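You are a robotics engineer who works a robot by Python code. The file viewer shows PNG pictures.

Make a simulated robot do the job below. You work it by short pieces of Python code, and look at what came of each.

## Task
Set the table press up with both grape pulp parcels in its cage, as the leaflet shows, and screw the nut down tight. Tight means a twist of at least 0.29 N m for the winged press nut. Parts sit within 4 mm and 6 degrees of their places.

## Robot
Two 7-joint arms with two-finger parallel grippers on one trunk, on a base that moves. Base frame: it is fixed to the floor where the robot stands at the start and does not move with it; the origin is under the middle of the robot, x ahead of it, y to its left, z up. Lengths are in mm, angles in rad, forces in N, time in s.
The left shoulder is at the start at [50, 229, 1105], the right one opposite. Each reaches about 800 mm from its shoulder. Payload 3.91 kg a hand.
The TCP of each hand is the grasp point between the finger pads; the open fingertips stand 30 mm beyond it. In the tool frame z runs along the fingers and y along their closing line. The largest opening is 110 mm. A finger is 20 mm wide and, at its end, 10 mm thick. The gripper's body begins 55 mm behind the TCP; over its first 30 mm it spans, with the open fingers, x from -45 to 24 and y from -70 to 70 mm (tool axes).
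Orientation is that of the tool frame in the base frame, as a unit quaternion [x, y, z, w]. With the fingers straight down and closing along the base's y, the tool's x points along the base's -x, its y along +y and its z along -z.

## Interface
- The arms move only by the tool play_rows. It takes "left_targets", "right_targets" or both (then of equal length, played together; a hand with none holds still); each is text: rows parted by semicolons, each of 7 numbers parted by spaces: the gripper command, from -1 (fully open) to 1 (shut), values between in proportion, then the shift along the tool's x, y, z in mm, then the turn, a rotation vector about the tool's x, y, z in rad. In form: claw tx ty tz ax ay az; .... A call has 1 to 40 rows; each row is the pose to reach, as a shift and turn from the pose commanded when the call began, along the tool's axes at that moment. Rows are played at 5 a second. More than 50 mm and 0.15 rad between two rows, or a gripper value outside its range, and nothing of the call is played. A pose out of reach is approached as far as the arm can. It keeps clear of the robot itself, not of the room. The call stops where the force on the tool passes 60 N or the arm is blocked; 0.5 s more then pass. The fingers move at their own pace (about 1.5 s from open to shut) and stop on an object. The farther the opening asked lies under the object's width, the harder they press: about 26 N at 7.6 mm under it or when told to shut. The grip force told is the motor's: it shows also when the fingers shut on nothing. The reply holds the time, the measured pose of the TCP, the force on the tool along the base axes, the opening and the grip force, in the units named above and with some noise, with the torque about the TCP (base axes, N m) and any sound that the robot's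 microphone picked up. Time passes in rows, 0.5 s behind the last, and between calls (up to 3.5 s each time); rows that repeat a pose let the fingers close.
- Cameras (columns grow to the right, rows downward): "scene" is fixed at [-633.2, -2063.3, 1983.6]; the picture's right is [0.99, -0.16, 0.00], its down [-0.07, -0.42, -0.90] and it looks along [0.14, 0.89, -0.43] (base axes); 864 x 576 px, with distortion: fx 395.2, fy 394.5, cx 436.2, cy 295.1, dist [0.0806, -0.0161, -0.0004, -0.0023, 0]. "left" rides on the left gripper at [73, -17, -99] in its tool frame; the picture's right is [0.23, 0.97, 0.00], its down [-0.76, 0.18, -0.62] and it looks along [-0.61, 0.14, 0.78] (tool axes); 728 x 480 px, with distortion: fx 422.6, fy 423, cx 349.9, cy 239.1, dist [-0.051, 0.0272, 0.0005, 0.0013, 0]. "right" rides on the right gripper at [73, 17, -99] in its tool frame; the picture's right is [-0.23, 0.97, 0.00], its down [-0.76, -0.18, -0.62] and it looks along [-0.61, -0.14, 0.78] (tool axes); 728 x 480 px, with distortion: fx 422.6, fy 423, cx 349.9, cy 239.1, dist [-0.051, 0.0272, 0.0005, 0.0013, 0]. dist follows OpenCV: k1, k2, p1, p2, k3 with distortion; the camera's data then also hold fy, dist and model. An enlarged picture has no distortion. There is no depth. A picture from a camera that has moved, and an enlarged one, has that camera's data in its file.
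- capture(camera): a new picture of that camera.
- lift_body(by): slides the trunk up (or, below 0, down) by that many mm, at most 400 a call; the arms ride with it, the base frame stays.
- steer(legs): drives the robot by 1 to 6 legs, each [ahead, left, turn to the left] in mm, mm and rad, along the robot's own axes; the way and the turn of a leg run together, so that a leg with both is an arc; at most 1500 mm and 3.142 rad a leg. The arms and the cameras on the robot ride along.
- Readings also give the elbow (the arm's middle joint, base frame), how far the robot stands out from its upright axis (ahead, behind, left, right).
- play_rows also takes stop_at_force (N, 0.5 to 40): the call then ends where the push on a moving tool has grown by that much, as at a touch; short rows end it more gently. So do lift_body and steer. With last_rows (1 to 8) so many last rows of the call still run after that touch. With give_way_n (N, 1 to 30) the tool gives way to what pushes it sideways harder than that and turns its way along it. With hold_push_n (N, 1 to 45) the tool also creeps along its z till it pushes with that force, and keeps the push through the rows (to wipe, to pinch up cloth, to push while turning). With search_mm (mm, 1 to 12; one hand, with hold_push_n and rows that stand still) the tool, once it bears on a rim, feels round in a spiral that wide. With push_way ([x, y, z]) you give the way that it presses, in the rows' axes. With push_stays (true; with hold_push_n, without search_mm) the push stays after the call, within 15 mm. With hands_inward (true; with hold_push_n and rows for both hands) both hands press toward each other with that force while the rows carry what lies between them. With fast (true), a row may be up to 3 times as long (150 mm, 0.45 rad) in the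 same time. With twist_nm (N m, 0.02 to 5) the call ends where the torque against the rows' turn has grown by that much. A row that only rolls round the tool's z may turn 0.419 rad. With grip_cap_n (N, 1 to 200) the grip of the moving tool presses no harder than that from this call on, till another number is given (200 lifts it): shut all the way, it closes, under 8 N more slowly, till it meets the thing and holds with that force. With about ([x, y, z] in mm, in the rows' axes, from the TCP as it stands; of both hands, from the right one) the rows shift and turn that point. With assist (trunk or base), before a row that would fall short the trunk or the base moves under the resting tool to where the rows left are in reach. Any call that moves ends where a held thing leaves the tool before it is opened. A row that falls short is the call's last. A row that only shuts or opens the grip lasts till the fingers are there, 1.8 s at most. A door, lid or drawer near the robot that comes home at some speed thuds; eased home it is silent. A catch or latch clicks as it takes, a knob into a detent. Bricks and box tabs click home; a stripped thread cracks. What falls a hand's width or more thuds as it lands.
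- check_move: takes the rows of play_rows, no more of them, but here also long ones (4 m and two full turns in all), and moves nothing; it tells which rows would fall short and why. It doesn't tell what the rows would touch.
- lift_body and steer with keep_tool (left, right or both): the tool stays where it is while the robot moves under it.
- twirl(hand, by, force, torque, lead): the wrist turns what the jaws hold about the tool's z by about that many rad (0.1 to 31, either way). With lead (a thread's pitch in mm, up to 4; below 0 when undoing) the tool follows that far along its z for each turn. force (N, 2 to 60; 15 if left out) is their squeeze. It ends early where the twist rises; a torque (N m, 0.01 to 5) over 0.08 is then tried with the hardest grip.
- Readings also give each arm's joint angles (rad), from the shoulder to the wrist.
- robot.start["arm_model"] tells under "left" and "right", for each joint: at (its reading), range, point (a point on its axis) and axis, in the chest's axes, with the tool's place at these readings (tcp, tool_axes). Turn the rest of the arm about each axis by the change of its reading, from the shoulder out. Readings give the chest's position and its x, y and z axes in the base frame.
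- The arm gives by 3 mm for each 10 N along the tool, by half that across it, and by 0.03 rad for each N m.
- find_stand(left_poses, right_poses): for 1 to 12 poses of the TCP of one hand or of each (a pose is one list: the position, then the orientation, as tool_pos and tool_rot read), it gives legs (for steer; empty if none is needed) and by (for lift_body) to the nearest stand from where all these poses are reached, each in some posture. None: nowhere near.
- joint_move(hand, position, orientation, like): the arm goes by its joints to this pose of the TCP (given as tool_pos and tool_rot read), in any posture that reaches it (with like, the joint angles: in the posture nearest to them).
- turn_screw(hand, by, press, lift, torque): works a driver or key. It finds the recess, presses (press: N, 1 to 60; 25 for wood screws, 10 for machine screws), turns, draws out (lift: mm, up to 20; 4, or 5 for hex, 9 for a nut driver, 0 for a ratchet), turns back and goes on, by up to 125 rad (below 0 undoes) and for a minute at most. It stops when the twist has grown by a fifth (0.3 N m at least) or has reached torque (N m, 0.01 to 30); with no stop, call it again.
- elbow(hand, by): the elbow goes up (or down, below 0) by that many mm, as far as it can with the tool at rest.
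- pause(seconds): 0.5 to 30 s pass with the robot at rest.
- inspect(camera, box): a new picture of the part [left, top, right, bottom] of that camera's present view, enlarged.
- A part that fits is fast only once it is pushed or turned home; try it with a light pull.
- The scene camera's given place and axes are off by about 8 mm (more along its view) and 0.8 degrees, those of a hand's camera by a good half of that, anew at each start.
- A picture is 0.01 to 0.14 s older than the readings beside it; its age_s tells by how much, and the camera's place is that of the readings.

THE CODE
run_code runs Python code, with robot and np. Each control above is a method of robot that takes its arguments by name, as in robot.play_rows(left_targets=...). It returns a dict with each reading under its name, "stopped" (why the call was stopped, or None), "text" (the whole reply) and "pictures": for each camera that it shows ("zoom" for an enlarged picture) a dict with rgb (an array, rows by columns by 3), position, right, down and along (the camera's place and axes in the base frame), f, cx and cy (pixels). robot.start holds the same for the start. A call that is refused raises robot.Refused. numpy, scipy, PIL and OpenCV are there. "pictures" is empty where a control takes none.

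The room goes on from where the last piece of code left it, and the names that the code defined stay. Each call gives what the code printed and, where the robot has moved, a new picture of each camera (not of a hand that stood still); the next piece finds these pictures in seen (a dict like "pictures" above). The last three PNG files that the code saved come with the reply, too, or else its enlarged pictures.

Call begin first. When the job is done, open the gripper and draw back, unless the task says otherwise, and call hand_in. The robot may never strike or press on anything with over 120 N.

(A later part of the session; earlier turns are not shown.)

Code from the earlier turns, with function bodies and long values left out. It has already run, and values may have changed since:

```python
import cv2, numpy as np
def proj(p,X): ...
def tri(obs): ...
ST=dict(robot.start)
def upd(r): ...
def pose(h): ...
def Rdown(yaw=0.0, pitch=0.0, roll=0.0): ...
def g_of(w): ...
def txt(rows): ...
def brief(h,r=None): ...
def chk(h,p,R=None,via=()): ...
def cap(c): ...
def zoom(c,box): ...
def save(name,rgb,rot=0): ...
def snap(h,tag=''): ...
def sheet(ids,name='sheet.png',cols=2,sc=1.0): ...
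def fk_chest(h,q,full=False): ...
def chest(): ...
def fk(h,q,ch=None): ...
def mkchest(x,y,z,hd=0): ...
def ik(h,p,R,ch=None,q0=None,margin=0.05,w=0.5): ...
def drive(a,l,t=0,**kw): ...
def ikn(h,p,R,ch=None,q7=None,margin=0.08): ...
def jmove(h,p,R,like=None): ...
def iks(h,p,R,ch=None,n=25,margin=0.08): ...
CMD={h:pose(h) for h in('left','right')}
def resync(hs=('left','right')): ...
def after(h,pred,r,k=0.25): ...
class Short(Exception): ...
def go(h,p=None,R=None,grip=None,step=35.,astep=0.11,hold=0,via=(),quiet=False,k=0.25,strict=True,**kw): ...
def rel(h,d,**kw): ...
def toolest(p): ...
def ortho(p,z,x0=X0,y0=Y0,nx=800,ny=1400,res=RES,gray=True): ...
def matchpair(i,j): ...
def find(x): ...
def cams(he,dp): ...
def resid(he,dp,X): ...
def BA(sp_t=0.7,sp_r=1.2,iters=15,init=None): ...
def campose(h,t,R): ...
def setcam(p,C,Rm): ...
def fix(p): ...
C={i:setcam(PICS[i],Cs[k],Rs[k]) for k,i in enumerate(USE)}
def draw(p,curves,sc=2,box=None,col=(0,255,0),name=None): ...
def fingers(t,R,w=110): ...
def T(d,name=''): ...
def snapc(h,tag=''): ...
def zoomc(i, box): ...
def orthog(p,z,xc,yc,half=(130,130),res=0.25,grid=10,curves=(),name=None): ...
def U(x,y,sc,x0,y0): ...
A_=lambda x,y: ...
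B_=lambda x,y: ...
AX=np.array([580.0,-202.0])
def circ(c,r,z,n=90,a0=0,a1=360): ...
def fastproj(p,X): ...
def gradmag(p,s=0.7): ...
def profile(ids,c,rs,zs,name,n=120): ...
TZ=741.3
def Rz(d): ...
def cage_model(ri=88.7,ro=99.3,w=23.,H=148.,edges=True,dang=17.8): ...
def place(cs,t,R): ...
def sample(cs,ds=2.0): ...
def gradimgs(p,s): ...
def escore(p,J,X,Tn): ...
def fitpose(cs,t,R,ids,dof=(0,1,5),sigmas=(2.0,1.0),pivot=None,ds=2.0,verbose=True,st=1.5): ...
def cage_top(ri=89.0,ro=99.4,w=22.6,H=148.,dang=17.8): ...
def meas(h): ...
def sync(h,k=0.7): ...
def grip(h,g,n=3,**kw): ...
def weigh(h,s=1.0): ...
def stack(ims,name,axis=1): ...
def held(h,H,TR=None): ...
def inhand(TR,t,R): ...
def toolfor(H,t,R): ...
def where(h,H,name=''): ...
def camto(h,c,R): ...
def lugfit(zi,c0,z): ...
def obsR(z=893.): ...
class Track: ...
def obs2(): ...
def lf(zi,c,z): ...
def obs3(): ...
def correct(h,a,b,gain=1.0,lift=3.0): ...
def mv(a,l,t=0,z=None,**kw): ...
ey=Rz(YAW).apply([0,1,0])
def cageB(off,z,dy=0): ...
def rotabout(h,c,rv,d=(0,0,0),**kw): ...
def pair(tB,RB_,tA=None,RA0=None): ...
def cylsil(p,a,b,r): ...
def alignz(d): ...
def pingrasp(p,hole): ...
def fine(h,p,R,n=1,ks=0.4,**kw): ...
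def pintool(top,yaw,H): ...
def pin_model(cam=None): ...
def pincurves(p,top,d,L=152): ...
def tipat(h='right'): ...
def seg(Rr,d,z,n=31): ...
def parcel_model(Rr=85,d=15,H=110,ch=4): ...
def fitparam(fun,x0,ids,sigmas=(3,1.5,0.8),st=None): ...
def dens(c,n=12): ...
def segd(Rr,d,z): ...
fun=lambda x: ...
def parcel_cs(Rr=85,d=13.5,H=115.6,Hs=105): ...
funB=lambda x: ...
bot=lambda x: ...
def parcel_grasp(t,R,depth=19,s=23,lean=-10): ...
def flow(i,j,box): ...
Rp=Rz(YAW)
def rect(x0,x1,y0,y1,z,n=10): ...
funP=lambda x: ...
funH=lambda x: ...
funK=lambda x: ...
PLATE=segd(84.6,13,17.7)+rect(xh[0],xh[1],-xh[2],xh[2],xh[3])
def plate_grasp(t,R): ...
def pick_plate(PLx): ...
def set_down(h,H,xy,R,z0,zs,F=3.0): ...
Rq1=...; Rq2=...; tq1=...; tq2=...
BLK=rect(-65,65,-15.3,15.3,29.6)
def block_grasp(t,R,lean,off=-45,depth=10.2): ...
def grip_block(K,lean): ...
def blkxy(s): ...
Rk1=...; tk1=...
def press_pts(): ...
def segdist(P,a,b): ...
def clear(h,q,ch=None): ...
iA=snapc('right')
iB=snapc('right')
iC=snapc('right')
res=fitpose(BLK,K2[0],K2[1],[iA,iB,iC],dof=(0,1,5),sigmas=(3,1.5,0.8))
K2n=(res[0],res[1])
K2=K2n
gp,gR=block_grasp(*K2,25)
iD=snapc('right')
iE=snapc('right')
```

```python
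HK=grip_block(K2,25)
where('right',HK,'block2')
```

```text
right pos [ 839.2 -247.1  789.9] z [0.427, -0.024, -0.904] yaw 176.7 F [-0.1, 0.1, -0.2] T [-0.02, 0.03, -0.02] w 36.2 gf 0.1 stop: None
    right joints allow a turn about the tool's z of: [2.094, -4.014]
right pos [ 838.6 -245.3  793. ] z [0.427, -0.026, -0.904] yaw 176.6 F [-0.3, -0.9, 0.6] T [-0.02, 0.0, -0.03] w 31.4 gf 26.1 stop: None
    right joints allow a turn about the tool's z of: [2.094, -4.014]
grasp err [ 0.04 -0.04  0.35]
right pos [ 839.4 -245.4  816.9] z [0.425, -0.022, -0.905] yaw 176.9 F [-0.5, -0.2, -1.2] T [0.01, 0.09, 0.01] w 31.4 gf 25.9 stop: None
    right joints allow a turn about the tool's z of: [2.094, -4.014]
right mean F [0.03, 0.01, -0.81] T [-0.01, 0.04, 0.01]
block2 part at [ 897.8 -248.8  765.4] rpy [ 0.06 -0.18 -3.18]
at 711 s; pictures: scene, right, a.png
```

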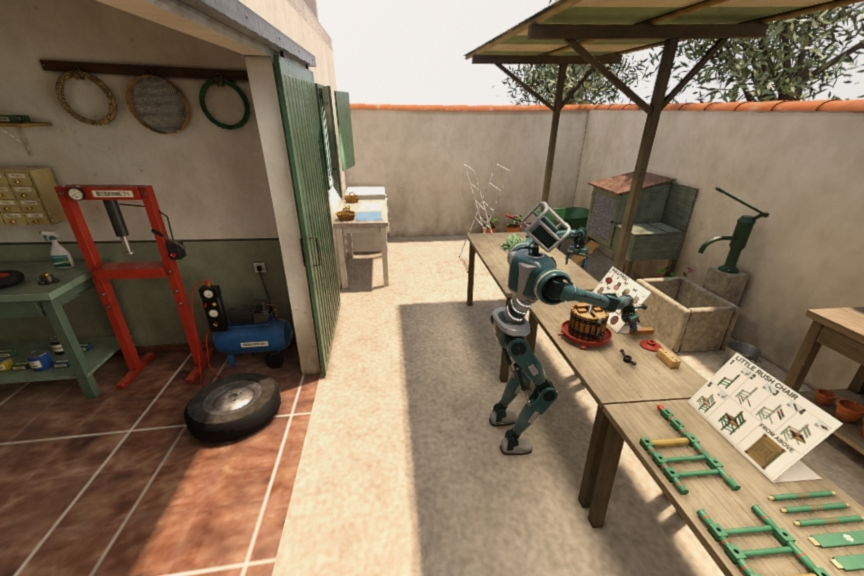

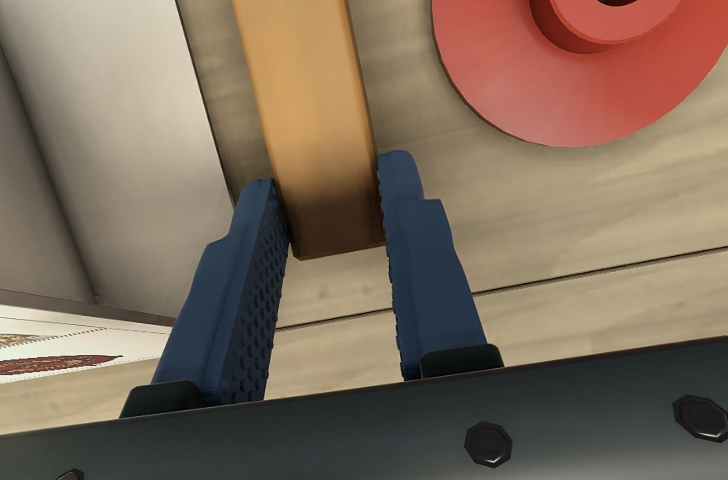

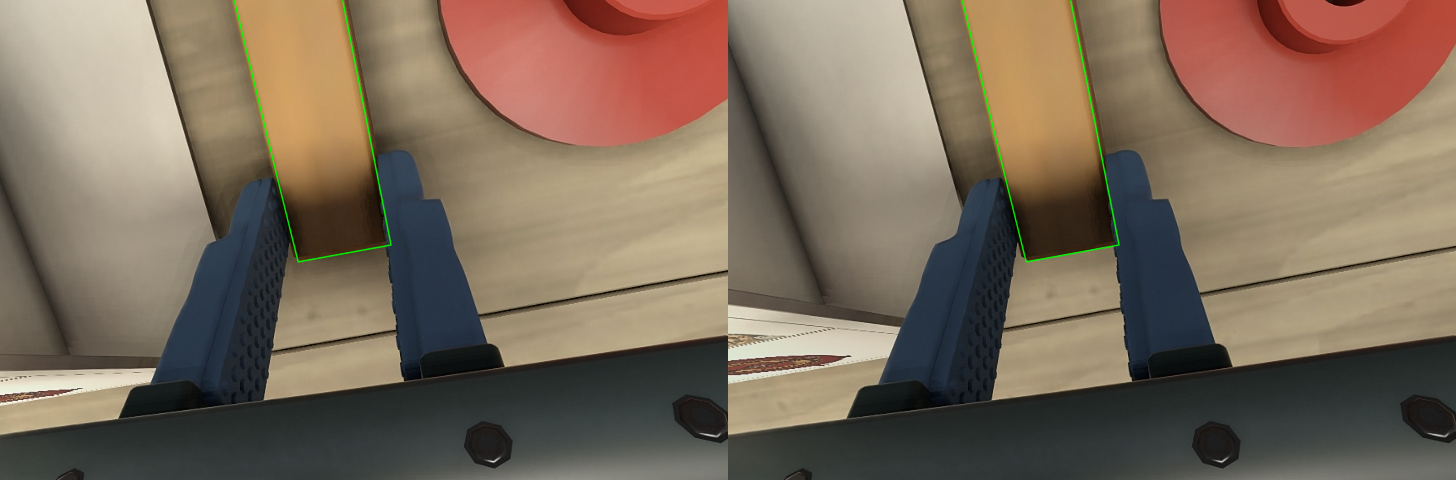

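```python
go('right',np.array([835,-262,900.]),gR,step=15)
go('right',np.array([790,-275,1090.]),gR,step=25)
where('right',HK,'block2')
tp,tR=toolfor(HK,np.r_[blkxy(-1),911],Rp)
print(tp,tR.apply([0,0,1]))
for bx,by,tz in [(190,-172,1172),(190,-271,1215),(190,-330,1215),(140,-271,1215),(100,-271,1215),(100,-172,1215),(140,-330,1215)]:
    ch=mkchest(bx,by,tz)
    out=[]
    for dz in (0,130):
        q=ikn('right',tp+[0,0,dz],tR,ch)
        q=q[0] if isinstance(q,tuple) else q
        out.append(None if q is None else np.round(q,2).tolist())
    print(bx,by,tz,out)
print(robot.start['arm_model']['right'])
```

```text
right pos [ 833.3 -261.9  898.8] z [0.425, -0.022, -0.905] yaw 176.9 F [0.3, 0.2, -1.0] T [-0.01, 0.08, 0.02] w 31.4 gf 26.2 stop: None
    right joints allow a turn about the tool's z of: [2.094, -4.014]
right pos [ 789.5 -274.4 1091.8] z [0.425, -0.022, -0.905] yaw 176.9 F [-0.3, 1.1, -0.2] T [-0.01, 0.07, 0.02] w 31.4 gf 26.4 stop: None
    right joints allow a turn about the tool's z of: [2.443, -4.014]
block2 part at [ 848.2 -277.  1040.4] rpy [ 0.12 -0.14 -3.19]
[ 521.12 -234.02  962.56] [ 0.42 -0.02 -0.91]
190 -172 1172 [[1.79, 0.4, -1.9, 2.37, -2.01, 1.45, 2.07], [2.07, 0.47, -1.63, 2.33, -1.55, 1.53, 1.88]]
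190 -271 1215 [[1.71, 0.02, -1.95, 2.07, -2.01, 1.41, 2.19], [1.99, 0.1, -1.7, 2.1, -1.64, 1.48, 2.04]]
190 -330 1215 [[1.72, -0.17, -1.93, 1.88, -1.93, 1.39, 2.16], [2.0, -0.09, -1.69, 1.9, -1.61, 1.48, 2.03]]
140 -271 1215 [[1.7, 0.07, -1.94, 1.95, -2.01, 1.35, 2.02], [1.96, 0.14, -1.73, 1.97, -1.68, 1.45, 1.88]]
100 -271 1215 [[1.69, 0.09, -1.94, 1.83, -1.99, 1.31, 1.89], [1.94, 0.15, -1.75, 1.85, -1.69, 1.42, 1.75]]
100 -172 1215 [[1.67, 0.43, -1.95, 2.07, -2.1, 1.3, 1.81], [1.93, 0.48, -1.76, 2.09, -1.75, 1.42, 1.66]]
140 -330 1215 [[1.7, -0.12, -1.93, 1.76, -1.93, 1.34, 2.01], [1.96, -0.05, -1.73, 1.78, -1.64, 1.44, 1.87]]
{'at': [2.08497, -0.16301, 1.17775, 1.5324, 1.02556, 2.00992, 1.54287], 'range': [[-1.15192, 2.96706], [-0.40143, 2.56563], [-2.56563, 2.56563], [0.03491, 2.51327], [-2.86234, 2.86234], [-2.00713, 2.00713], [-3.00197, 3.00197]], 'point': [[50.0, -164.6, 0.0], [50.0, -229.0, 0.0], [129.9, -213.9, 45.1], [315.2, -196.9, 158.6], [330.0, -279.8, 208.8], [324.9, -464.4, 295.6], [324.9, -464.4, 240.6]], 'axis': [[0.0, -1.0, 0.0], [0.4918, 0.0, -0.8707], [0.8592, 0.1623, 0.4853], [0.5084, -0.378, -0.7737], [-0.0249, -0.9046, 0.4256], [0.9996, -0.0275, 0.0], [0.0, -0.0004, -1.0]], 'slides': [False, False, False, False, False, False, False], 'tcp': [324.9, -464.4, 105.6], 'tool_axes': [[-1.0, -0.0003, 0.0], [-0.0003, 1.0, -0.0004], [0.0, -0.0004, -1.0]]}
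at 715 s; pictures: scene, right
```

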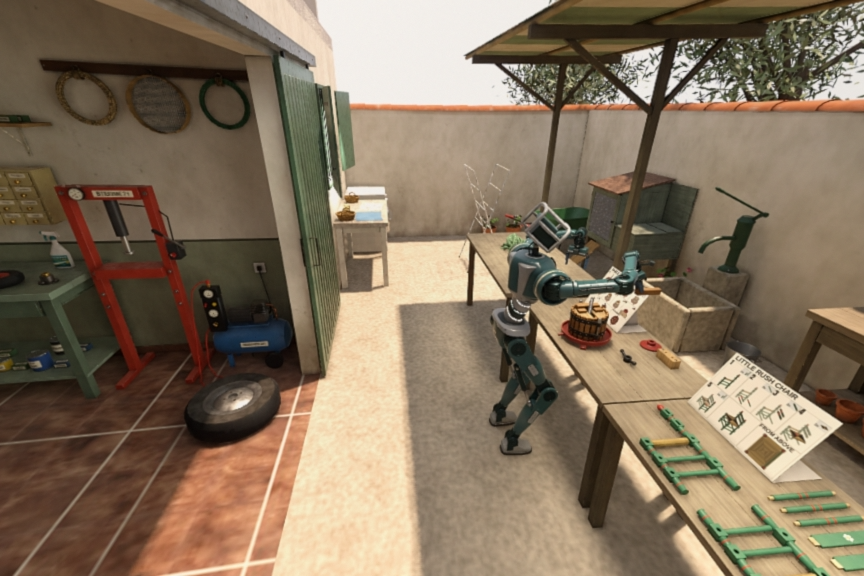

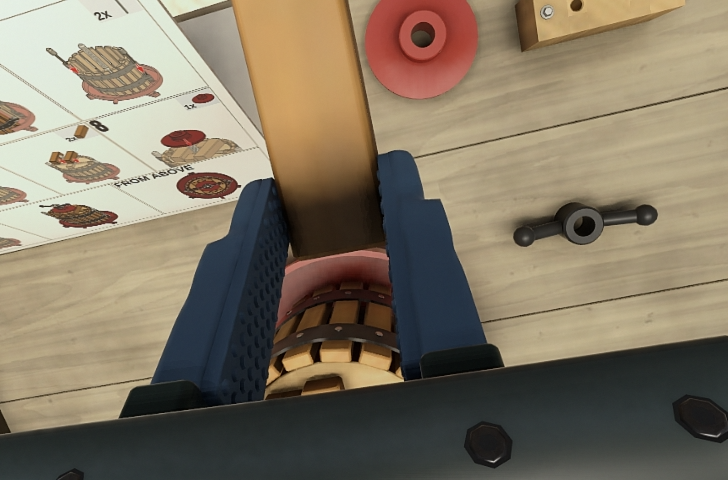

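```python
mv(0,-100,0,z=1215)
print(ST['robot x, y, heading'],ST['chest position'])
p1,R1=toolfor(HK,np.r_[blkxy(-1)+[0,-25],1040],Rp)
go('right',p1,R1,step=25)
where('right',HK,'block2')
p1,R1=toolfor(HK,np.r_[blkxy(-1)+[0,-4],960],Rp)
go('right',p1,R1,step=12,stop_at_force=5)
where('right',HK,'block2')
go('left',np.array([700,-60,1075.]),Rdown(220,8))
iR=snapc('right'); iL=snapc('left')
stack([draw(C[iR],place(BLK,*held('right',HK,C[iR]['T'])),1),draw(C[iL],place(BLK,*held('right',HK,C[iR]['T']))+place(BLK,tk1,Rk1),1)],'a.png')
```

```text
dt 1.90 [191.0, -270.7, -0.009] [189.4, -273.1, 1169.7] [643.0, 295.0, 552.0, 396.0] None
trunk [189.7, -272.0, 1213.0] None
left pos [ 642.4   37.4 1131.3] z [-0.003, 0.003, -1.0] yaw -139.8 F [-0.2, -0.1, 0.9] T [-0.01, -0.03, 0.01] w 109.7 gf 0.1 stop: None
right pos [ 790.6 -374.9 1135.4] z [0.425, -0.024, -0.905] yaw 176.7 F [-0.1, 0.4, -1.5] T [0.02, 0.08, -0.04] w 31.4 gf 26.2 stop: None
[191.0, -270.9, -0.009] [189.7, -272.0, 1213.0]
right pos [ 516.8 -258.1 1092.8] z [0.42, -0.016, -0.907] yaw 177.7 F [-0.1, 0.0, -0.8] T [0.01, 0.05, -0.02] w 31.4 gf 26.5 stop: None
    right joints allow a turn about the tool's z of: [1.047, -4.887]
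block2 part at [ 575.5 -259.9 1041.4] rpy [ 0.03  0.15 -2.34]
right pos [ 521.9 -237.8 1010. ] z [0.422, -0.014, -0.907] yaw 177.9 F [0.4, 0.6, -0.2] T [0.02, 0.04, 0.04] w 31.4 gf 26.0 stop: None
    right joints allow a turn about the tool's z of: [1.047, -5.236]
block2 part at [ 578.9 -239.8  959. ] rpy [ 0.08  0.04 -2.02]
left pos [ 697.3  -59.4 1077.9] z [-0.105, -0.085, -0.991] yaw -139.9 F [0.1, -1.0, 0.2] T [-0.02, 0.02, 0.0] w 109.7 gf 0.0 stop: None
    left joints allow a turn about the tool's z of: [4.363, -1.571]
at 725 s; pictures: scene, right, left, a.png
```

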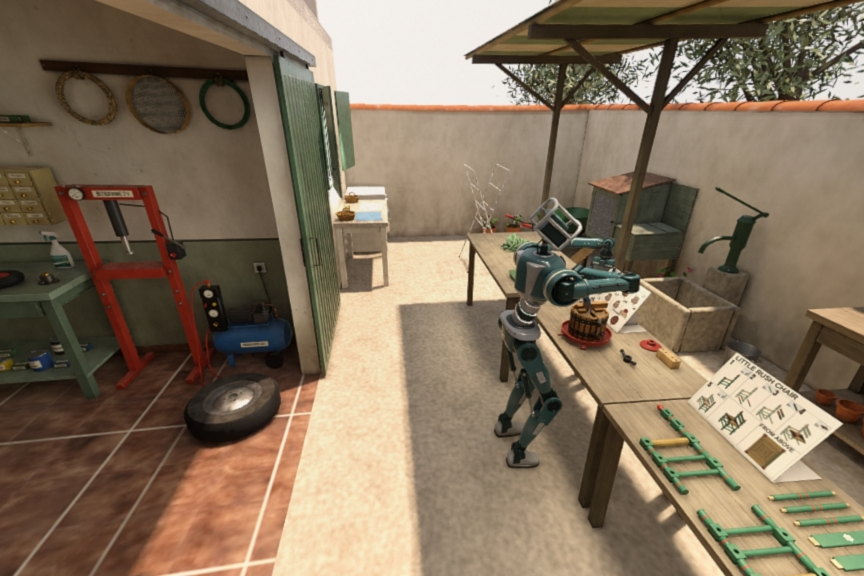

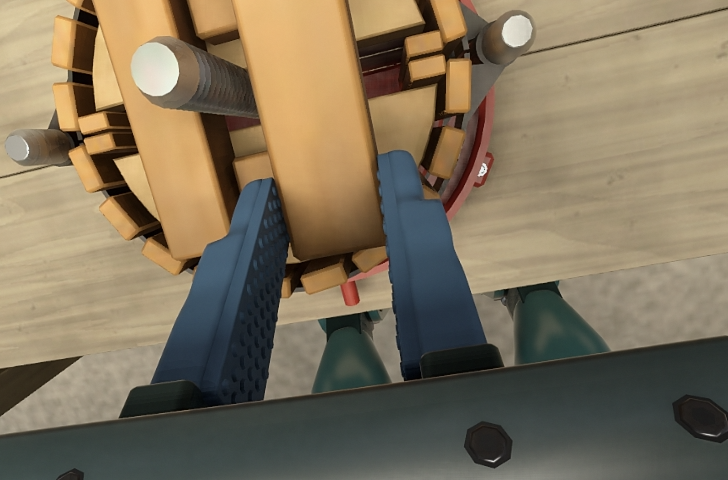

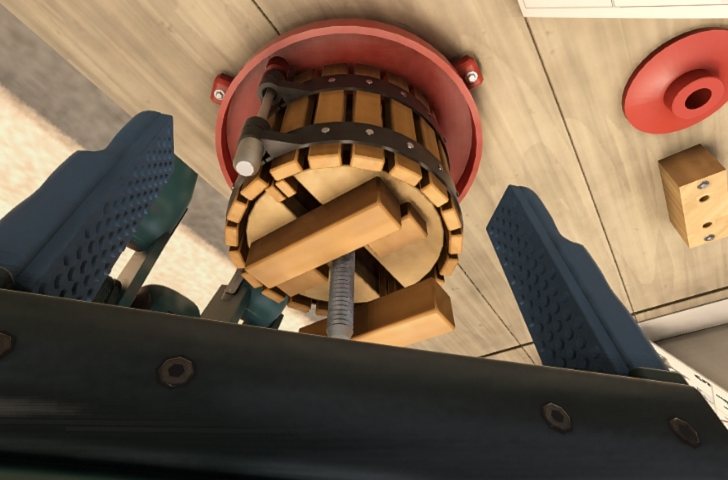

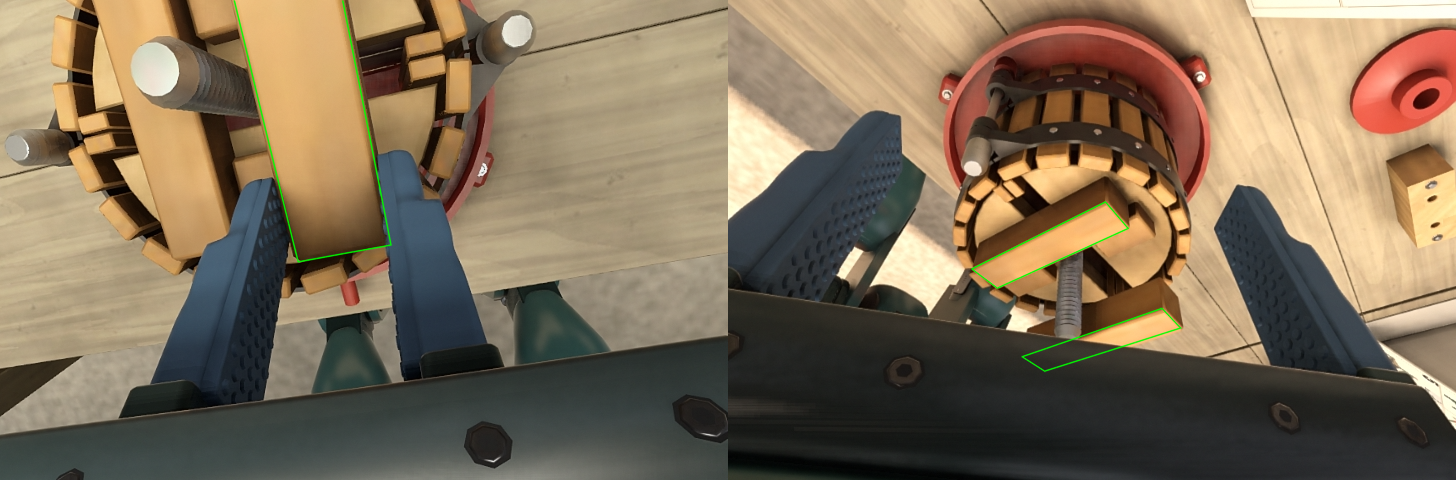

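```python
for t_,R_ in ((tq1,Rq1),(tq2,Rq2)):
    pts=np.array([R_.apply([x,y,0])+t_ for x in (26,72) for y in (-15,15)])
    print(np.round([(Rp.inv().apply(p-np.r_[AX,0]))[:2] for p in pts],1).tolist())
p1,R1=toolfor(HK,np.r_[blkxy(-1),940],Rp)
fine('right',p1,R1,step=5,stop_at_force=4)
where('right',HK,'block2')
iR=snapc('right'); iL=snapc('left')
cs=place(BLK,*held('right',HK,C[iR]['T']))+place(BLK,tk1,Rk1)+place(PLATE,tq1,Rq1)+place(PLATE,tq2,Rq2)
stack([draw(C[iR],cs,2,(100,0,540,320)),draw(C[iL],cs,2,(200,80,520,400))],'a.png')
```

```text
[[26.1, -14.5], [25.6, 15.5], [72.1, -13.7], [71.6, 16.3]]
[[-25.8, 14.6], [-25.9, -15.4], [-71.8, 14.8], [-71.9, -15.2]]
right at [ 521.9 -235.   992.5] err [ 0.8 -0.9  1. ] rot err deg [0.13 0.04 0.1 ] F [-0.8, 0.0, -0.8] w 31.4 None
block2 part at [ 579.5 -236.9  940.9] rpy [ 0.13  0.04 -2.04]
at 727 s; pictures: scene, right, a.png
```

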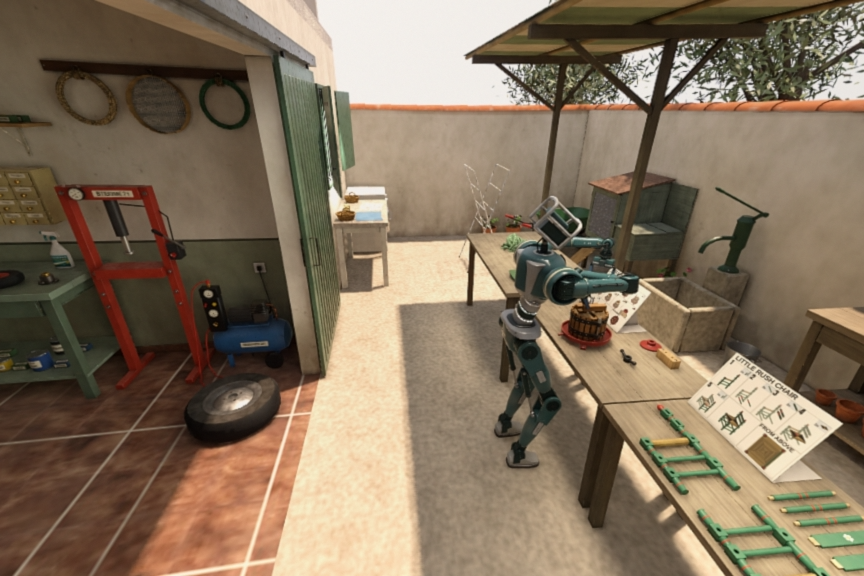

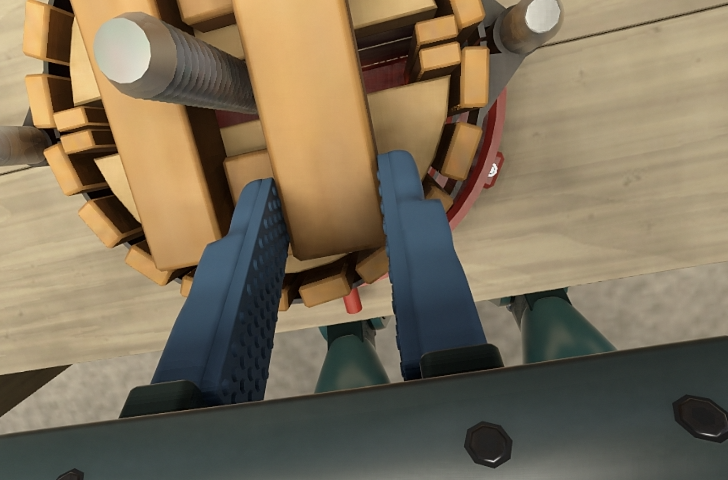

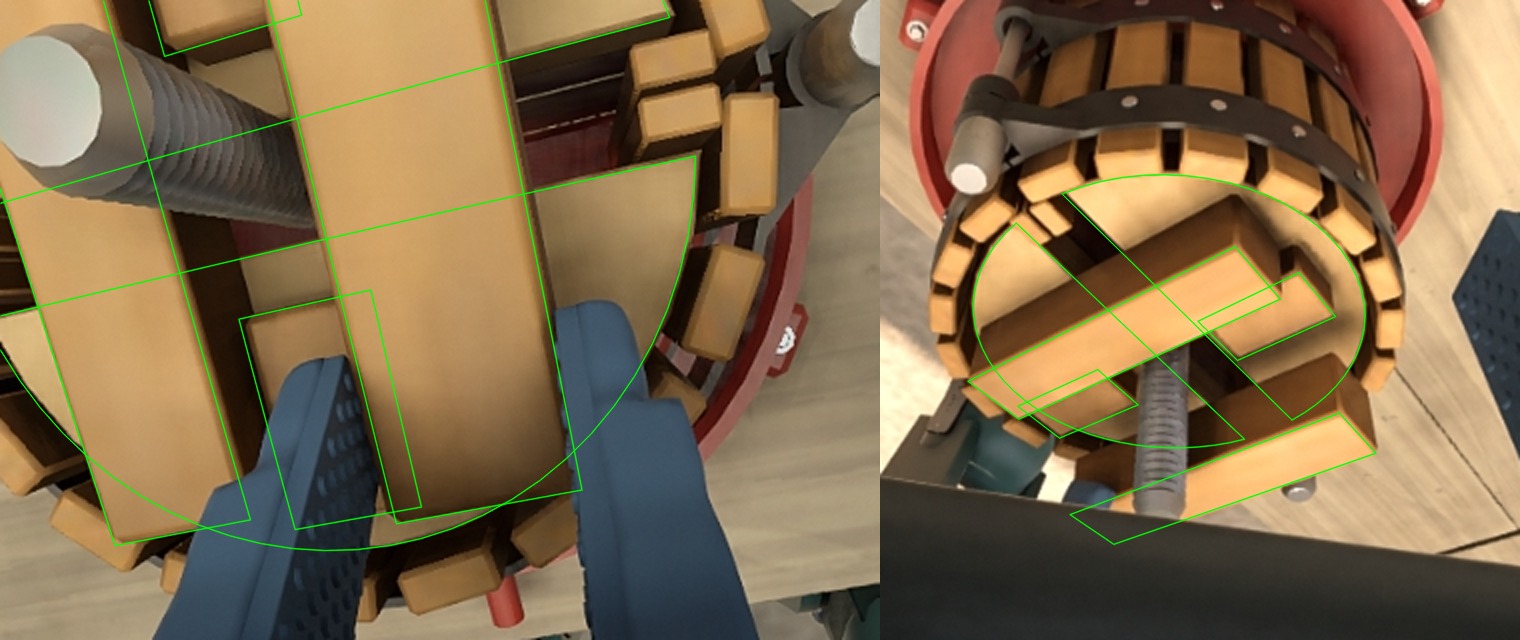

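```python
ok=set_down('right',HK,np.array(AX)-34.1*np.array(ey)[:2],Rp,933,910.5)
print(ok)
where('right',HK,'block2')
iR=snapc('right'); iL=snapc('left')
cs=place(BLK,*held('right',HK,C[iR]['T']))+place(BLK,tk1,Rk1)
stack([draw(C[iR],cs,2,(100,0,540,320)),draw(C[iL],cs,2,(200,80,520,400))],'a.png')
```

```text
right at [ 520.8 -234.7  985.7] err [-0.3 -0.8  1.1] rot err deg [0.1  0.   0.11] F [0.5, 0.0, -0.8] w 31.4 None
 part at [ 578.4 -236.7  934.1] rpy [ 0.1   0.01 -2.03]
right at [ 521.7 -233.3  968.6] err [0.6 0.6 1.5] rot err deg [0.06 0.03 0.15] F [0.4, -0.4, -1.2] w 31.4 None
 part at [ 579.3 -235.2  917. ] rpy [ 0.06  0.03 -1.99]
right pos [ 519.9 -234.   962. ] z [0.427, -0.016, -0.904] yaw 177.9 F [0.5, 0.7, -0.6] T [0.02, -0.01, 0.0] w 31.4 gf 25.7 stop: stopped in row 9 (right hand): the force on the tool changed by as much as was asked; the commanded pose now lies on the row's line, as far along as the tool got
    right joints allow a turn about the tool's z of: [1.222, -5.411] | stopped in row 9 (right hand): the force on the tool changed by as much as was asked; the commanded pose now lies on the row's line, as far along as the tool got
 part at [ 578.7 -236.   911. ] rpy [ 0.01 -0.36 -2.09]
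right mean F [0.23, 0.21, 0.36] T [-0.04, -0.18, -0.02]
True
block2 part at [ 578.5 -236.2  912.2] rpy [ 0.16 -0.32 -2.1 ]
at 733 s; pictures: scene, right, a.png
```

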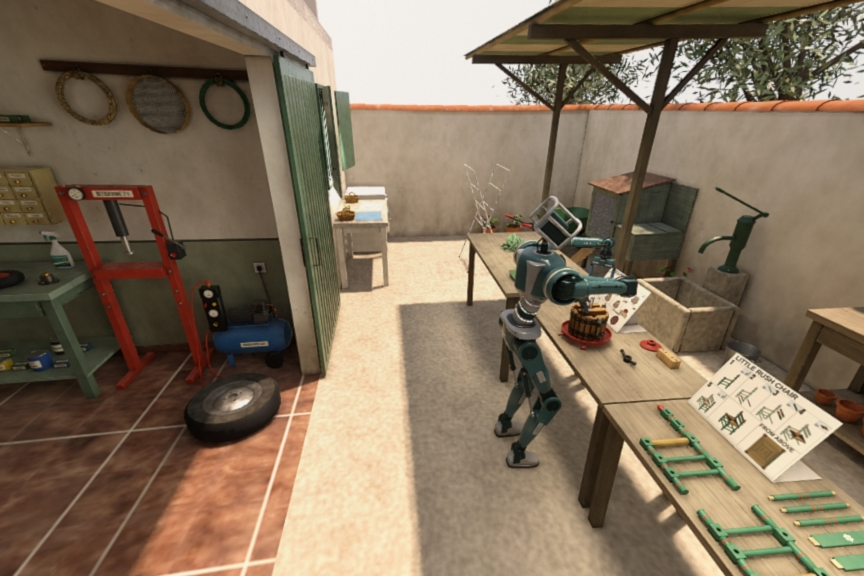

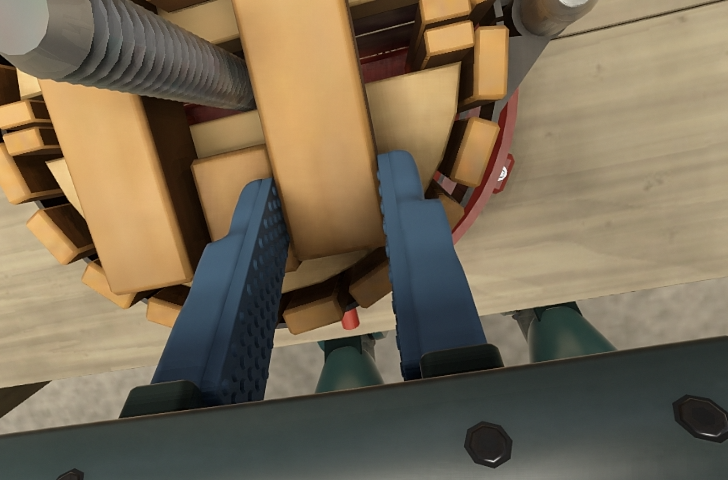

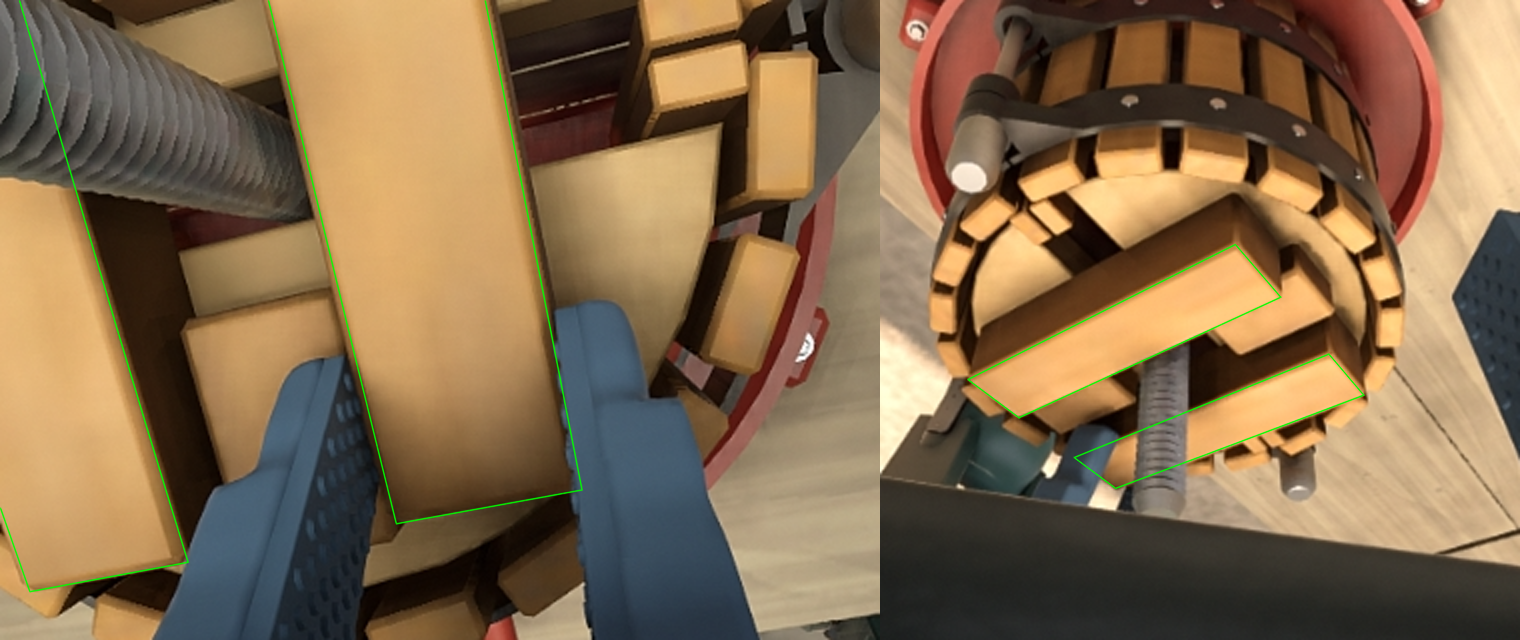

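```python
rel('right',[0,0,-0.5],step=1,hold=1,quiet=True)
grip('right',g_of(41),4)
rel('right',[-8,0,35],step=6)
go('right',np.array([528,-228,1040.]),CMD['right'][1] if isinstance(CMD['right'],(tuple,list)) else tR,step=20)
i1=snapc('right')
go('right',np.array([560,-215,1085.]),Rdown(178,-15),step=20)
i2=snapc('right'); i3=snapc('left')
tk2,Rk2=fitpose(BLK,np.r_[blkxy(-1),911.],Rp,[i1,i2,i3],dof=(0,1,2,5),sigmas=(2,1,0.7))
tk1n,Rk1n=fitpose(BLK,tk1,Rk1,[i1,i2,i3],dof=(0,1,2,5),sigmas=(2,1,0.7))
for t_,R_ in ((tk1n,Rk1n),(tk2,Rk2)):
    print(np.round(Rp.inv().apply(t_-np.r_[AX,0]),1),np.round((Rp.inv()*R_).as_rotvec(degrees=True),2))
cs=place(BLK,tk2,Rk2)+place(BLK,tk1n,Rk1n)
stack([draw(C[i2],cs,2,(100,0,540,320)),draw(C[i3],cs,2,(200,80,520,400))],'a.png')
```

```text
right pos [ 520.2 -234.7  962.3] z [0.42, -0.014, -0.907] yaw 177.8 F [0.7, 0.0, -0.1] T [0.0, -0.03, -0.02] w 41.5 gf 0.2 stop: None
    right joints allow a turn about the tool's z of: [1.222, -5.411]
right pos [ 511.7 -233.5  996.7] z [0.42, -0.014, -0.907] yaw 177.8 F [0.0, 0.4, 0.9] T [-0.01, 0.02, 0.0] w 41.5 gf 0.0 stop: None
    right joints allow a turn about the tool's z of: [1.047, -5.236]
right pos [ 528.2 -226.8 1039.7] z [0.42, -0.014, -0.908] yaw 177.8 F [-1.0, 0.6, 0.0] T [0.01, 0.08, -0.02] w 41.5 gf 0.1 stop: None
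    right joints allow a turn about the tool's z of: [1.047, -5.061]
right pos [ 559.2 -216.6 1085.1] z [0.256, -0.014, -0.967] yaw 178.0 F [-0.7, 0.0, -1.2] T [0.01, -0.01, -0.04] w 41.5 gf 0.0 stop: None
    right joints allow a turn about the tool's z of: [1.222, -4.712]
fit t [ 579.3 -234.6  913.9] rpy [ 0.    0.   -2.32] score 0.424
fit t [ 580.6 -168.2  913.4] rpy [ 0.    0.   -1.51] score 0.477
[ -0.7  33.8 913.4] [0.   0.   0.63]
[  0.5 -32.6 913.9] [ 0.    0.   -0.18]
at 738 s; pictures: scene, right, a.png
```

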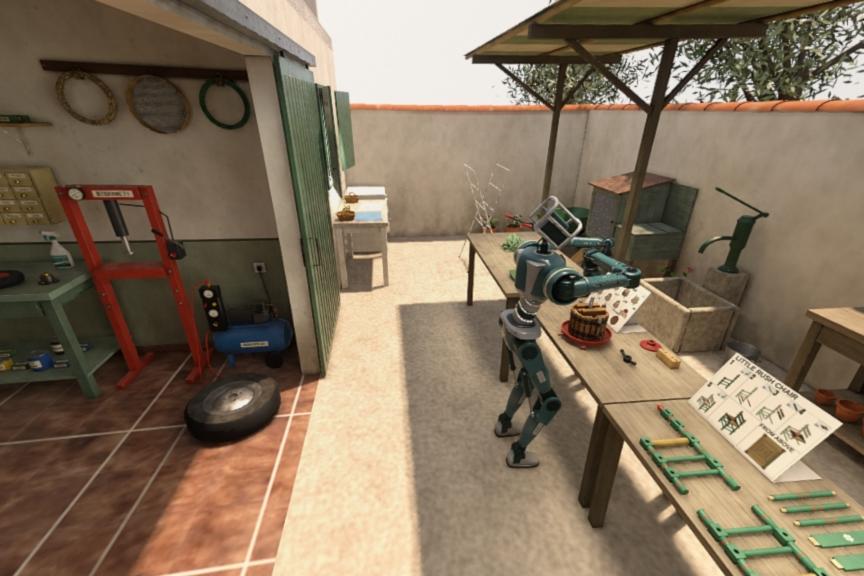

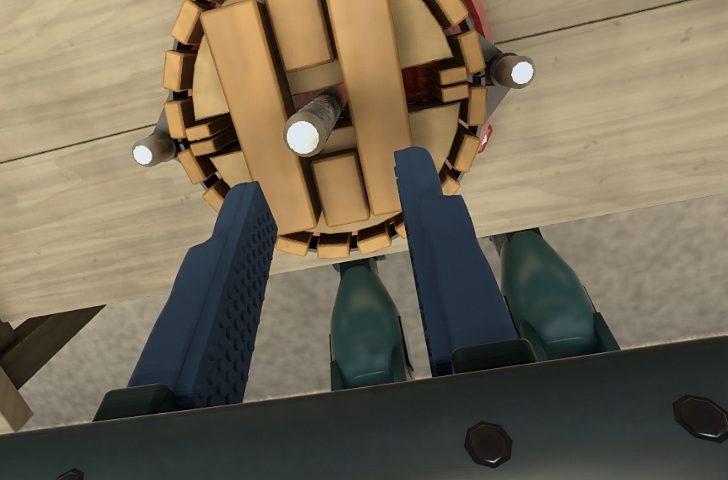

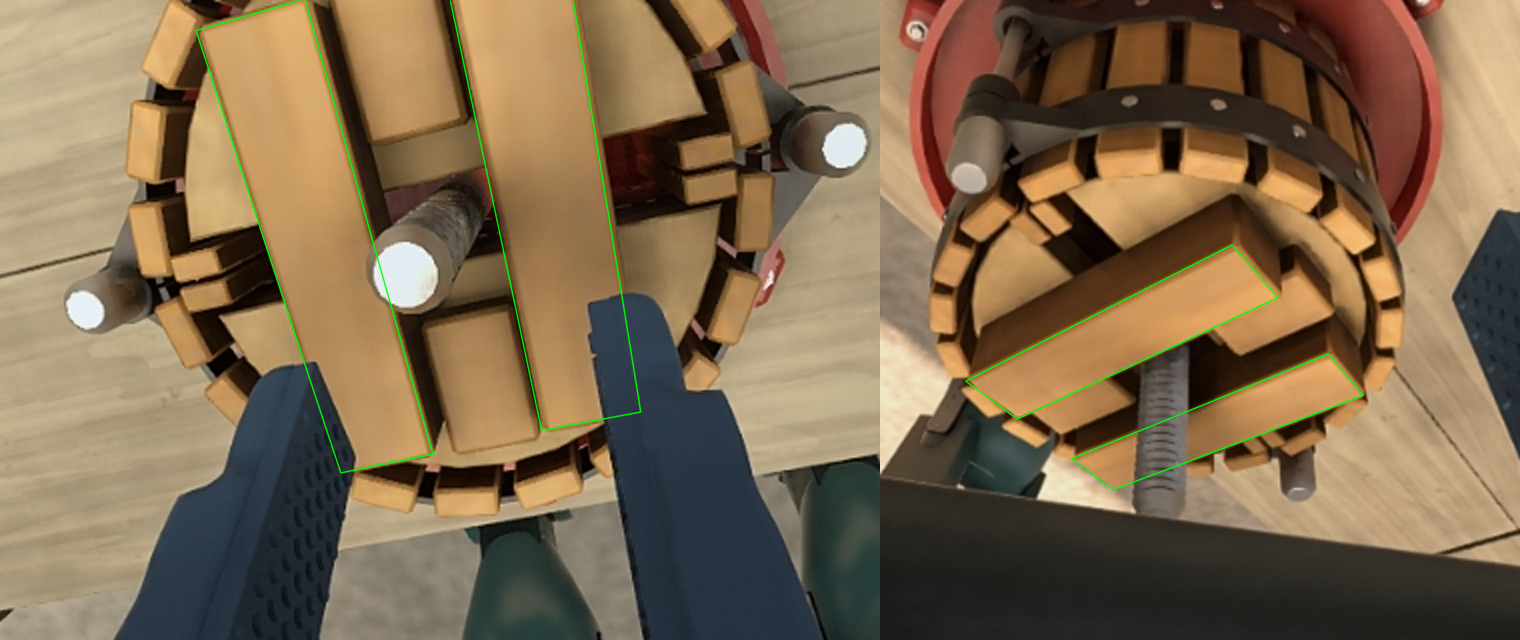

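```python
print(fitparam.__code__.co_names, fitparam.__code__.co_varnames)
ids=[]
for i,c in enumerate(C):
    try:
        uv=proj(c,np.array([[895.5,-349,770.]]))[0]
        d=np.array([895.5,-349,770.])-np.array(c['position'])
        H_,W_=c['rgb'].shape[:2]
        if d@np.array(c['along'])>50 and 30<uv[0]<W_-30 and 30<uv[1]<H_-30:
            ids.append((i,int(np.linalg.norm(d)),int(np.degrees(np.arcsin(-d[2]/np.linalg.norm(d)))),np.round(uv).astype(int).tolist(),int(c['f'])))
    except Exception as e: pass
for x in ids: print(x)
```

```text
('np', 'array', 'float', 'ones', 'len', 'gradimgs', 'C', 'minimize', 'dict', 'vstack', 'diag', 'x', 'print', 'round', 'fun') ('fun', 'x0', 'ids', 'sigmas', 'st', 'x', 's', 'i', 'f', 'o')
at 738 s; pictures: none, as the robot has not moved
```

```python
print({k:(type(v).__name__, getattr(v,'shape',None)) for k,v in C[185].items()})
print(proj(C[185],np.array([[895.5,-349,770.]])))
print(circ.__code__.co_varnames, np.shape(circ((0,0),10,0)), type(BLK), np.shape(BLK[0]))
```

```text
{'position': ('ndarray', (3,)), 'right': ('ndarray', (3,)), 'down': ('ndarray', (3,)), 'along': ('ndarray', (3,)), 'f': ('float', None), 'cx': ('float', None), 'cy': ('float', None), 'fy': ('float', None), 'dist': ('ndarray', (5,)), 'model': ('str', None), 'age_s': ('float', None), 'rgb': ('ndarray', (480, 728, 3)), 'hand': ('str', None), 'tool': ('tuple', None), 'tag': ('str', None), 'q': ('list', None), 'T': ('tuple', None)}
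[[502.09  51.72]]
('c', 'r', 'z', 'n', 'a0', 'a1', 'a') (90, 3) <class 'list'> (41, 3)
at 738 s; pictures: none, as the robot has not moved
```

```python
def views(P):
    out=[]
    for i,c in enumerate(C):
        if not isinstance(c,dict) or 'rgb' not in c: continue
        d=np.array(P,float)-np.array(c['position'])
        if d@np.array(c['along'])<0.5*np.linalg.norm(d): continue
        uv=np.ravel(proj(c,np.array([P],float)))
        H_,W_=c['rgb'].shape[:2]
        if 30<uv[0]<W_-30 and 30<uv[1]<H_-30:
            out.append((i,c.get('hand'),int(np.linalg.norm(d)),int(np.degrees(np.arcsin(-d[2]/np.linalg.norm(d)))),np.round(uv).astype(int).tolist(),int(c['f'])))
    return out
print(len(C))
for x in views([895.5,-349,770]): print(x)
print('nut')
for x in views([678.8,-464.2,770]): print(x)
```

```text
193
nut
at 738 s; pictures: none, as the robot has not moved
```

```python
c=C[185]; P=[895.5,-349,770]
d=np.array(P,float)-np.array(c['position']); print(type(C),type(c),d,c['along'],d@c['along'],np.linalg.norm(d))
print(list(C.keys())[:10] if isinstance(C,dict) else 'list')
```

```text
<class 'dict'> <class 'dict'> [  28.91  -81.37 -289.16] [-0.21  0.15 -0.97] 261.20832173963896 301.77709084782873
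[0, 2, 3, 4, 5, 6, 7, 8, 9, 10]
at 738 s; pictures: none, as the robot has not moved
```

```python
def views(P):
    out=[]
    for i,c in C.items():
        if not isinstance(c,dict) or 'rgb' not in c: continue
        d=np.array(P,float)-np.array(c['position'])
        if d@np.array(c['along'])<0.5*np.linalg.norm(d): continue
        uv=np.ravel(proj(c,np.array([P],float)))
        H_,W_=c['rgb'].shape[:2]
        if 30<uv[0]<W_-30 and 30<uv[1]<H_-30:
            out.append((i,c.get('hand'),int(np.linalg.norm(d)),int(np.degrees(np.arcsin(-d[2]/np.linalg.norm(d)))),np.round(uv).astype(int).tolist(),int(c['f'])))
    return out
for x in views([895.5,-349,770]): print(x)
print('nut')
for x in views([678.8,-464.2,770]): print(x)
```

```text
(2, 'left', 785, 28, [147, 390], 422)
(3, 'left', 677, 39, [166, 410], 422)
(4, 'right', 702, 39, [487, 311], 422)
(5, 'right', 579, 45, [565, 227], 422)
(6, 'right', 603, 39, [656, 236], 422)
(7, 'right', 674, 41, [306, 387], 422)
(8, 'left', 641, 41, [86, 236], 422)
(9, 'left', 605, 45, [81, 383], 422)
(14, 'left', 685, 37, [690, 235], 422)
(15, 'left', 748, 33, [489, 328], 422)
(16, 'right', 680, 41, [553, 263], 422)
(18, 'right', 573, 44, [444, 317], 422)
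(19, 'right', 548, 47, [189, 234], 422)
(20, 'right', 481, 57, [118, 87], 422)
(29, 'right', 555, 50, [632, 121], 422)
(30, 'right', 563, 49, [568, 272], 422)
(31, 'right', 458, 63, [515, 250], 422)
(32, 'right', 465, 58, [555, 239], 422)
(33, 'right', 580, 35, [675, 265], 422)
(47, 'right', 591, 25, [224, 361], 422)
(48, 'right', 591, 25, [224, 361], 422)
(52, 'right', 591, 25, [224, 361], 422)
(55, 'right', 591, 25, [224, 361], 422)
(73, 'right', 620, 27, [252, 345], 422)
(89, 'left', 516, 53, [656, 45], 422)
(111, 'right', 382, 63, [204, 237], 422)
(113, 'right', 346, 47, [586, 61], 422)
(115, 'right', 310, 50, [62, 190], 422)
(116, 'right', 310, 50, [62, 190], 422)
(118, 'left', 564, 42, [655, 94], 422)
(126, 'right', 282, 57, [143, 178], 422)
(127, 'right', 283, 57, [144, 174], 422)
(129, 'left', 705, 25, [529, 282], 422)
(144, 'right', 626, 31, [217, 295], 422)
(146, 'right', 626, 31, [218, 295], 422)
(148, 'right', 626, 31, [217, 295], 422)
(164, 'left', 691, 32, [235, 322], 422)
(166, 'left', 691, 32, [235, 322], 422)
(170, 'right', 562, 29, [295, 296], 422)
(172, 'right', 619, 36, [316, 246], 422)
(174, 'left', 488, 49, [57, 47], 422)
(181, 'left', 544, 45, [690, 97], 422)
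(183, 'left', 544, 45, [690, 97], 422)
(185, 'right', 301, 73, [502, 52], 422)
(192, 'left', 547, 45, [694, 96], 422)
(194, 'left', 548, 45, [693, 96], 422)
(196, 'left', 548, 45, [693, 95], 422)
(199, 'left', 548, 45, [693, 96], 422)
nut
(4, 'right', 546, 54, [392, 215], 422)
(5, 'right', 449, 65, [410, 119], 422)
(6, 'right', 441, 59, [525, 109], 422)
(7, 'right', 547, 54, [226, 255], 422)
(14, 'left', 749, 33, [548, 342], 422)
(15, 'left', 785, 31, [350, 354], 422)
(16, 'right', 524, 60, [464, 146], 422)
(18, 'right', 436, 67, [426, 139], 422)
(19, 'right', 429, 71, [323, 87], 422)
(20, 'right', 427, 72, [372, 80], 422)
(21, 'right', 427, 74, [396, 55], 422)
(27, 'right', 450, 67, [489, 53], 422)
(28, 'right', 516, 55, [512, 157], 422)
(29, 'right', 545, 51, [433, 229], 422)
(30, 'right', 486, 61, [365, 241], 422)
(31, 'right', 418, 79, [302, 126], 422)
(33, 'right', 405, 55, [567, 115], 422)
(34, 'right', 420, 55, [483, 294], 422)
(47, 'right', 433, 35, [89, 244], 422)
(48, 'right', 433, 35, [89, 244], 422)
(52, 'right', 433, 35, [89, 244], 422)
(55, 'right', 434, 35, [89, 244], 422)
(62, 'right', 437, 65, [514, 228], 422)
(73, 'right', 484, 36, [108, 243], 422)
(86, 'right', 417, 53, [222, 200], 422)
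(87, 'right', 314, 38, [174, 309], 422)
(88, 'right', 499, 37, [648, 260], 422)
(89, 'left', 570, 46, [511, 238], 422)
(90, 'right', 464, 32, [664, 301], 422)
(92, 'right', 449, 30, [682, 323], 422)
(94, 'right', 448, 30, [681, 324], 422)
(107, 'right', 438, 65, [513, 225], 422)
(112, 'right', 361, 61, [197, 112], 422)
(117, 'right', 474, 66, [497, 240], 422)
(118, 'left', 587, 40, [442, 172], 422)
(121, 'right', 445, 64, [500, 255], 422)
(124, 'right', 332, 54, [549, 321], 422)
(125, 'right', 359, 60, [530, 275], 422)
(126, 'right', 337, 44, [397, 435], 422)
(127, 'right', 337, 45, [397, 431], 422)
(128, 'right', 592, 45, [517, 422], 422)
(129, 'left', 735, 24, [377, 296], 422)
(131, 'left', 735, 24, [511, 324], 1683)
(132, 'right', 578, 44, [519, 431], 422)
(135, 'left', 735, 24, [428, 446], 1007)
(144, 'right', 477, 43, [105, 164], 422)
(146, 'right', 477, 43, [105, 165], 422)
(148, 'right', 478, 43, [105, 165], 422)
(149, 'right', 323, 70, [225, 89], 422)
(150, 'right', 223, 60, [155, 129], 422)
(151, 'right', 224, 60, [154, 127], 422)
(152, 'right', 238, 62, [170, 123], 422)
(153, 'right', 502, 51, [544, 266], 422)
(154, 'left', 545, 40, [567, 155], 422)
(155, 'right', 501, 54, [526, 236], 422)
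(156, 'left', 545, 40, [566, 156], 422)
(159, 'right', 342, 49, [642, 258], 422)
(164, 'left', 631, 35, [82, 234], 422)
(166, 'left', 631, 35, [83, 235], 422)
(170, 'right', 467, 36, [104, 213], 422)
(171, 'left', 570, 42, [566, 203], 422)
(172, 'right', 520, 44, [158, 158], 422)
(173, 'left', 570, 42, [566, 203], 422)
(176, 'right', 219, 71, [539, 63], 422)
(177, 'right', 146, 61, [639, 45], 422)
(178, 'right', 146, 61, [639, 45], 422)
(179, 'right', 168, 65, [597, 51], 422)
(181, 'left', 614, 39, [520, 248], 422)
(183, 'left', 614, 39, [520, 248], 422)
(184, 'right', 486, 60, [612, 221], 422)
(192, 'left', 615, 39, [523, 247], 422)
(194, 'left', 616, 39, [523, 248], 422)
(196, 'left', 615, 39, [523, 248], 422)
(199, 'left', 615, 39, [522, 247], 422)
at 738 s; pictures: none, as the robot has not moved
```

```python
iz=zoomc(199,[600,10,728,150])
print(iz)
def capm(x):
    cx,cy,R1,z1,R2,z2,R3=x
    return [circ((cx,cy),R1,TZ+z1),circ((cx,cy),R2,TZ+z2),circ((cx,cy),R3,TZ+z2)]
ids=[184,185,186,111,31,iz]
x=fitparam(capm,[895.5,-349,52,5,22,32,11],ids,sigmas=(3,1.5,0.8))
print(x); xcap=x
def crop(i,P,half,cs,size=480):
    c=C[i]; uv=np.ravel(proj(c,np.array([P],float))); r=half*c['f']/((np.array(P)-c['position'])@c['along'])
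    H_,W_=c['rgb'].shape[:2]
    b=(int(max(0,uv[0]-r)),int(max(0,uv[1]-r)),int(min(W_,uv[0]+r)),int(min(H_,uv[1]+r)))
    return draw(c,cs,size/(2*r),b)
stack([crop(i,[x[0],x[1],760],70,capm(x)) for i in (185,111,iz)],'a.png')
```

```text
200
[ 894.72 -348.59   54.77    9.96   21.26   33.16   11.15] score 0.485
[ 894.72 -348.59   54.77    9.96   21.26   33.16   11.15]
at 738 s; pictures: a.png
```

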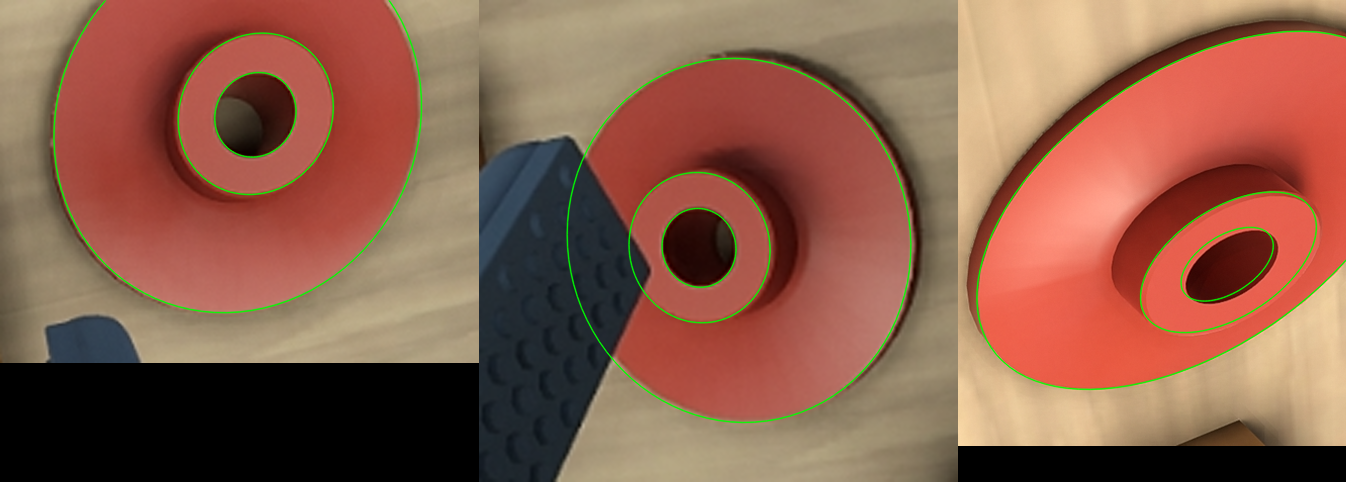

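```python
cx,cy=xcap[:2]
for iv in (iz,):
    c=C[iv]
    sh=(0.6,-0.8)
    cs=[circ((cx+sh[0],cy+sh[1]),22,TZ+z) for z in (18,22,33)]+[circ((cx+sh[0],cy+sh[1]),55,TZ+z) for z in (0,8)]+[circ((cx+sh[0],cy+sh[1]),11.2,TZ+34)]
    im=crop(iv,[cx,cy,760],70,cs,900)
    im2=crop(iv,[cx,cy,760],70,[],900)
stack([im,im2],'a.png')
```

```text
at 738 s; pictures: a.png
```

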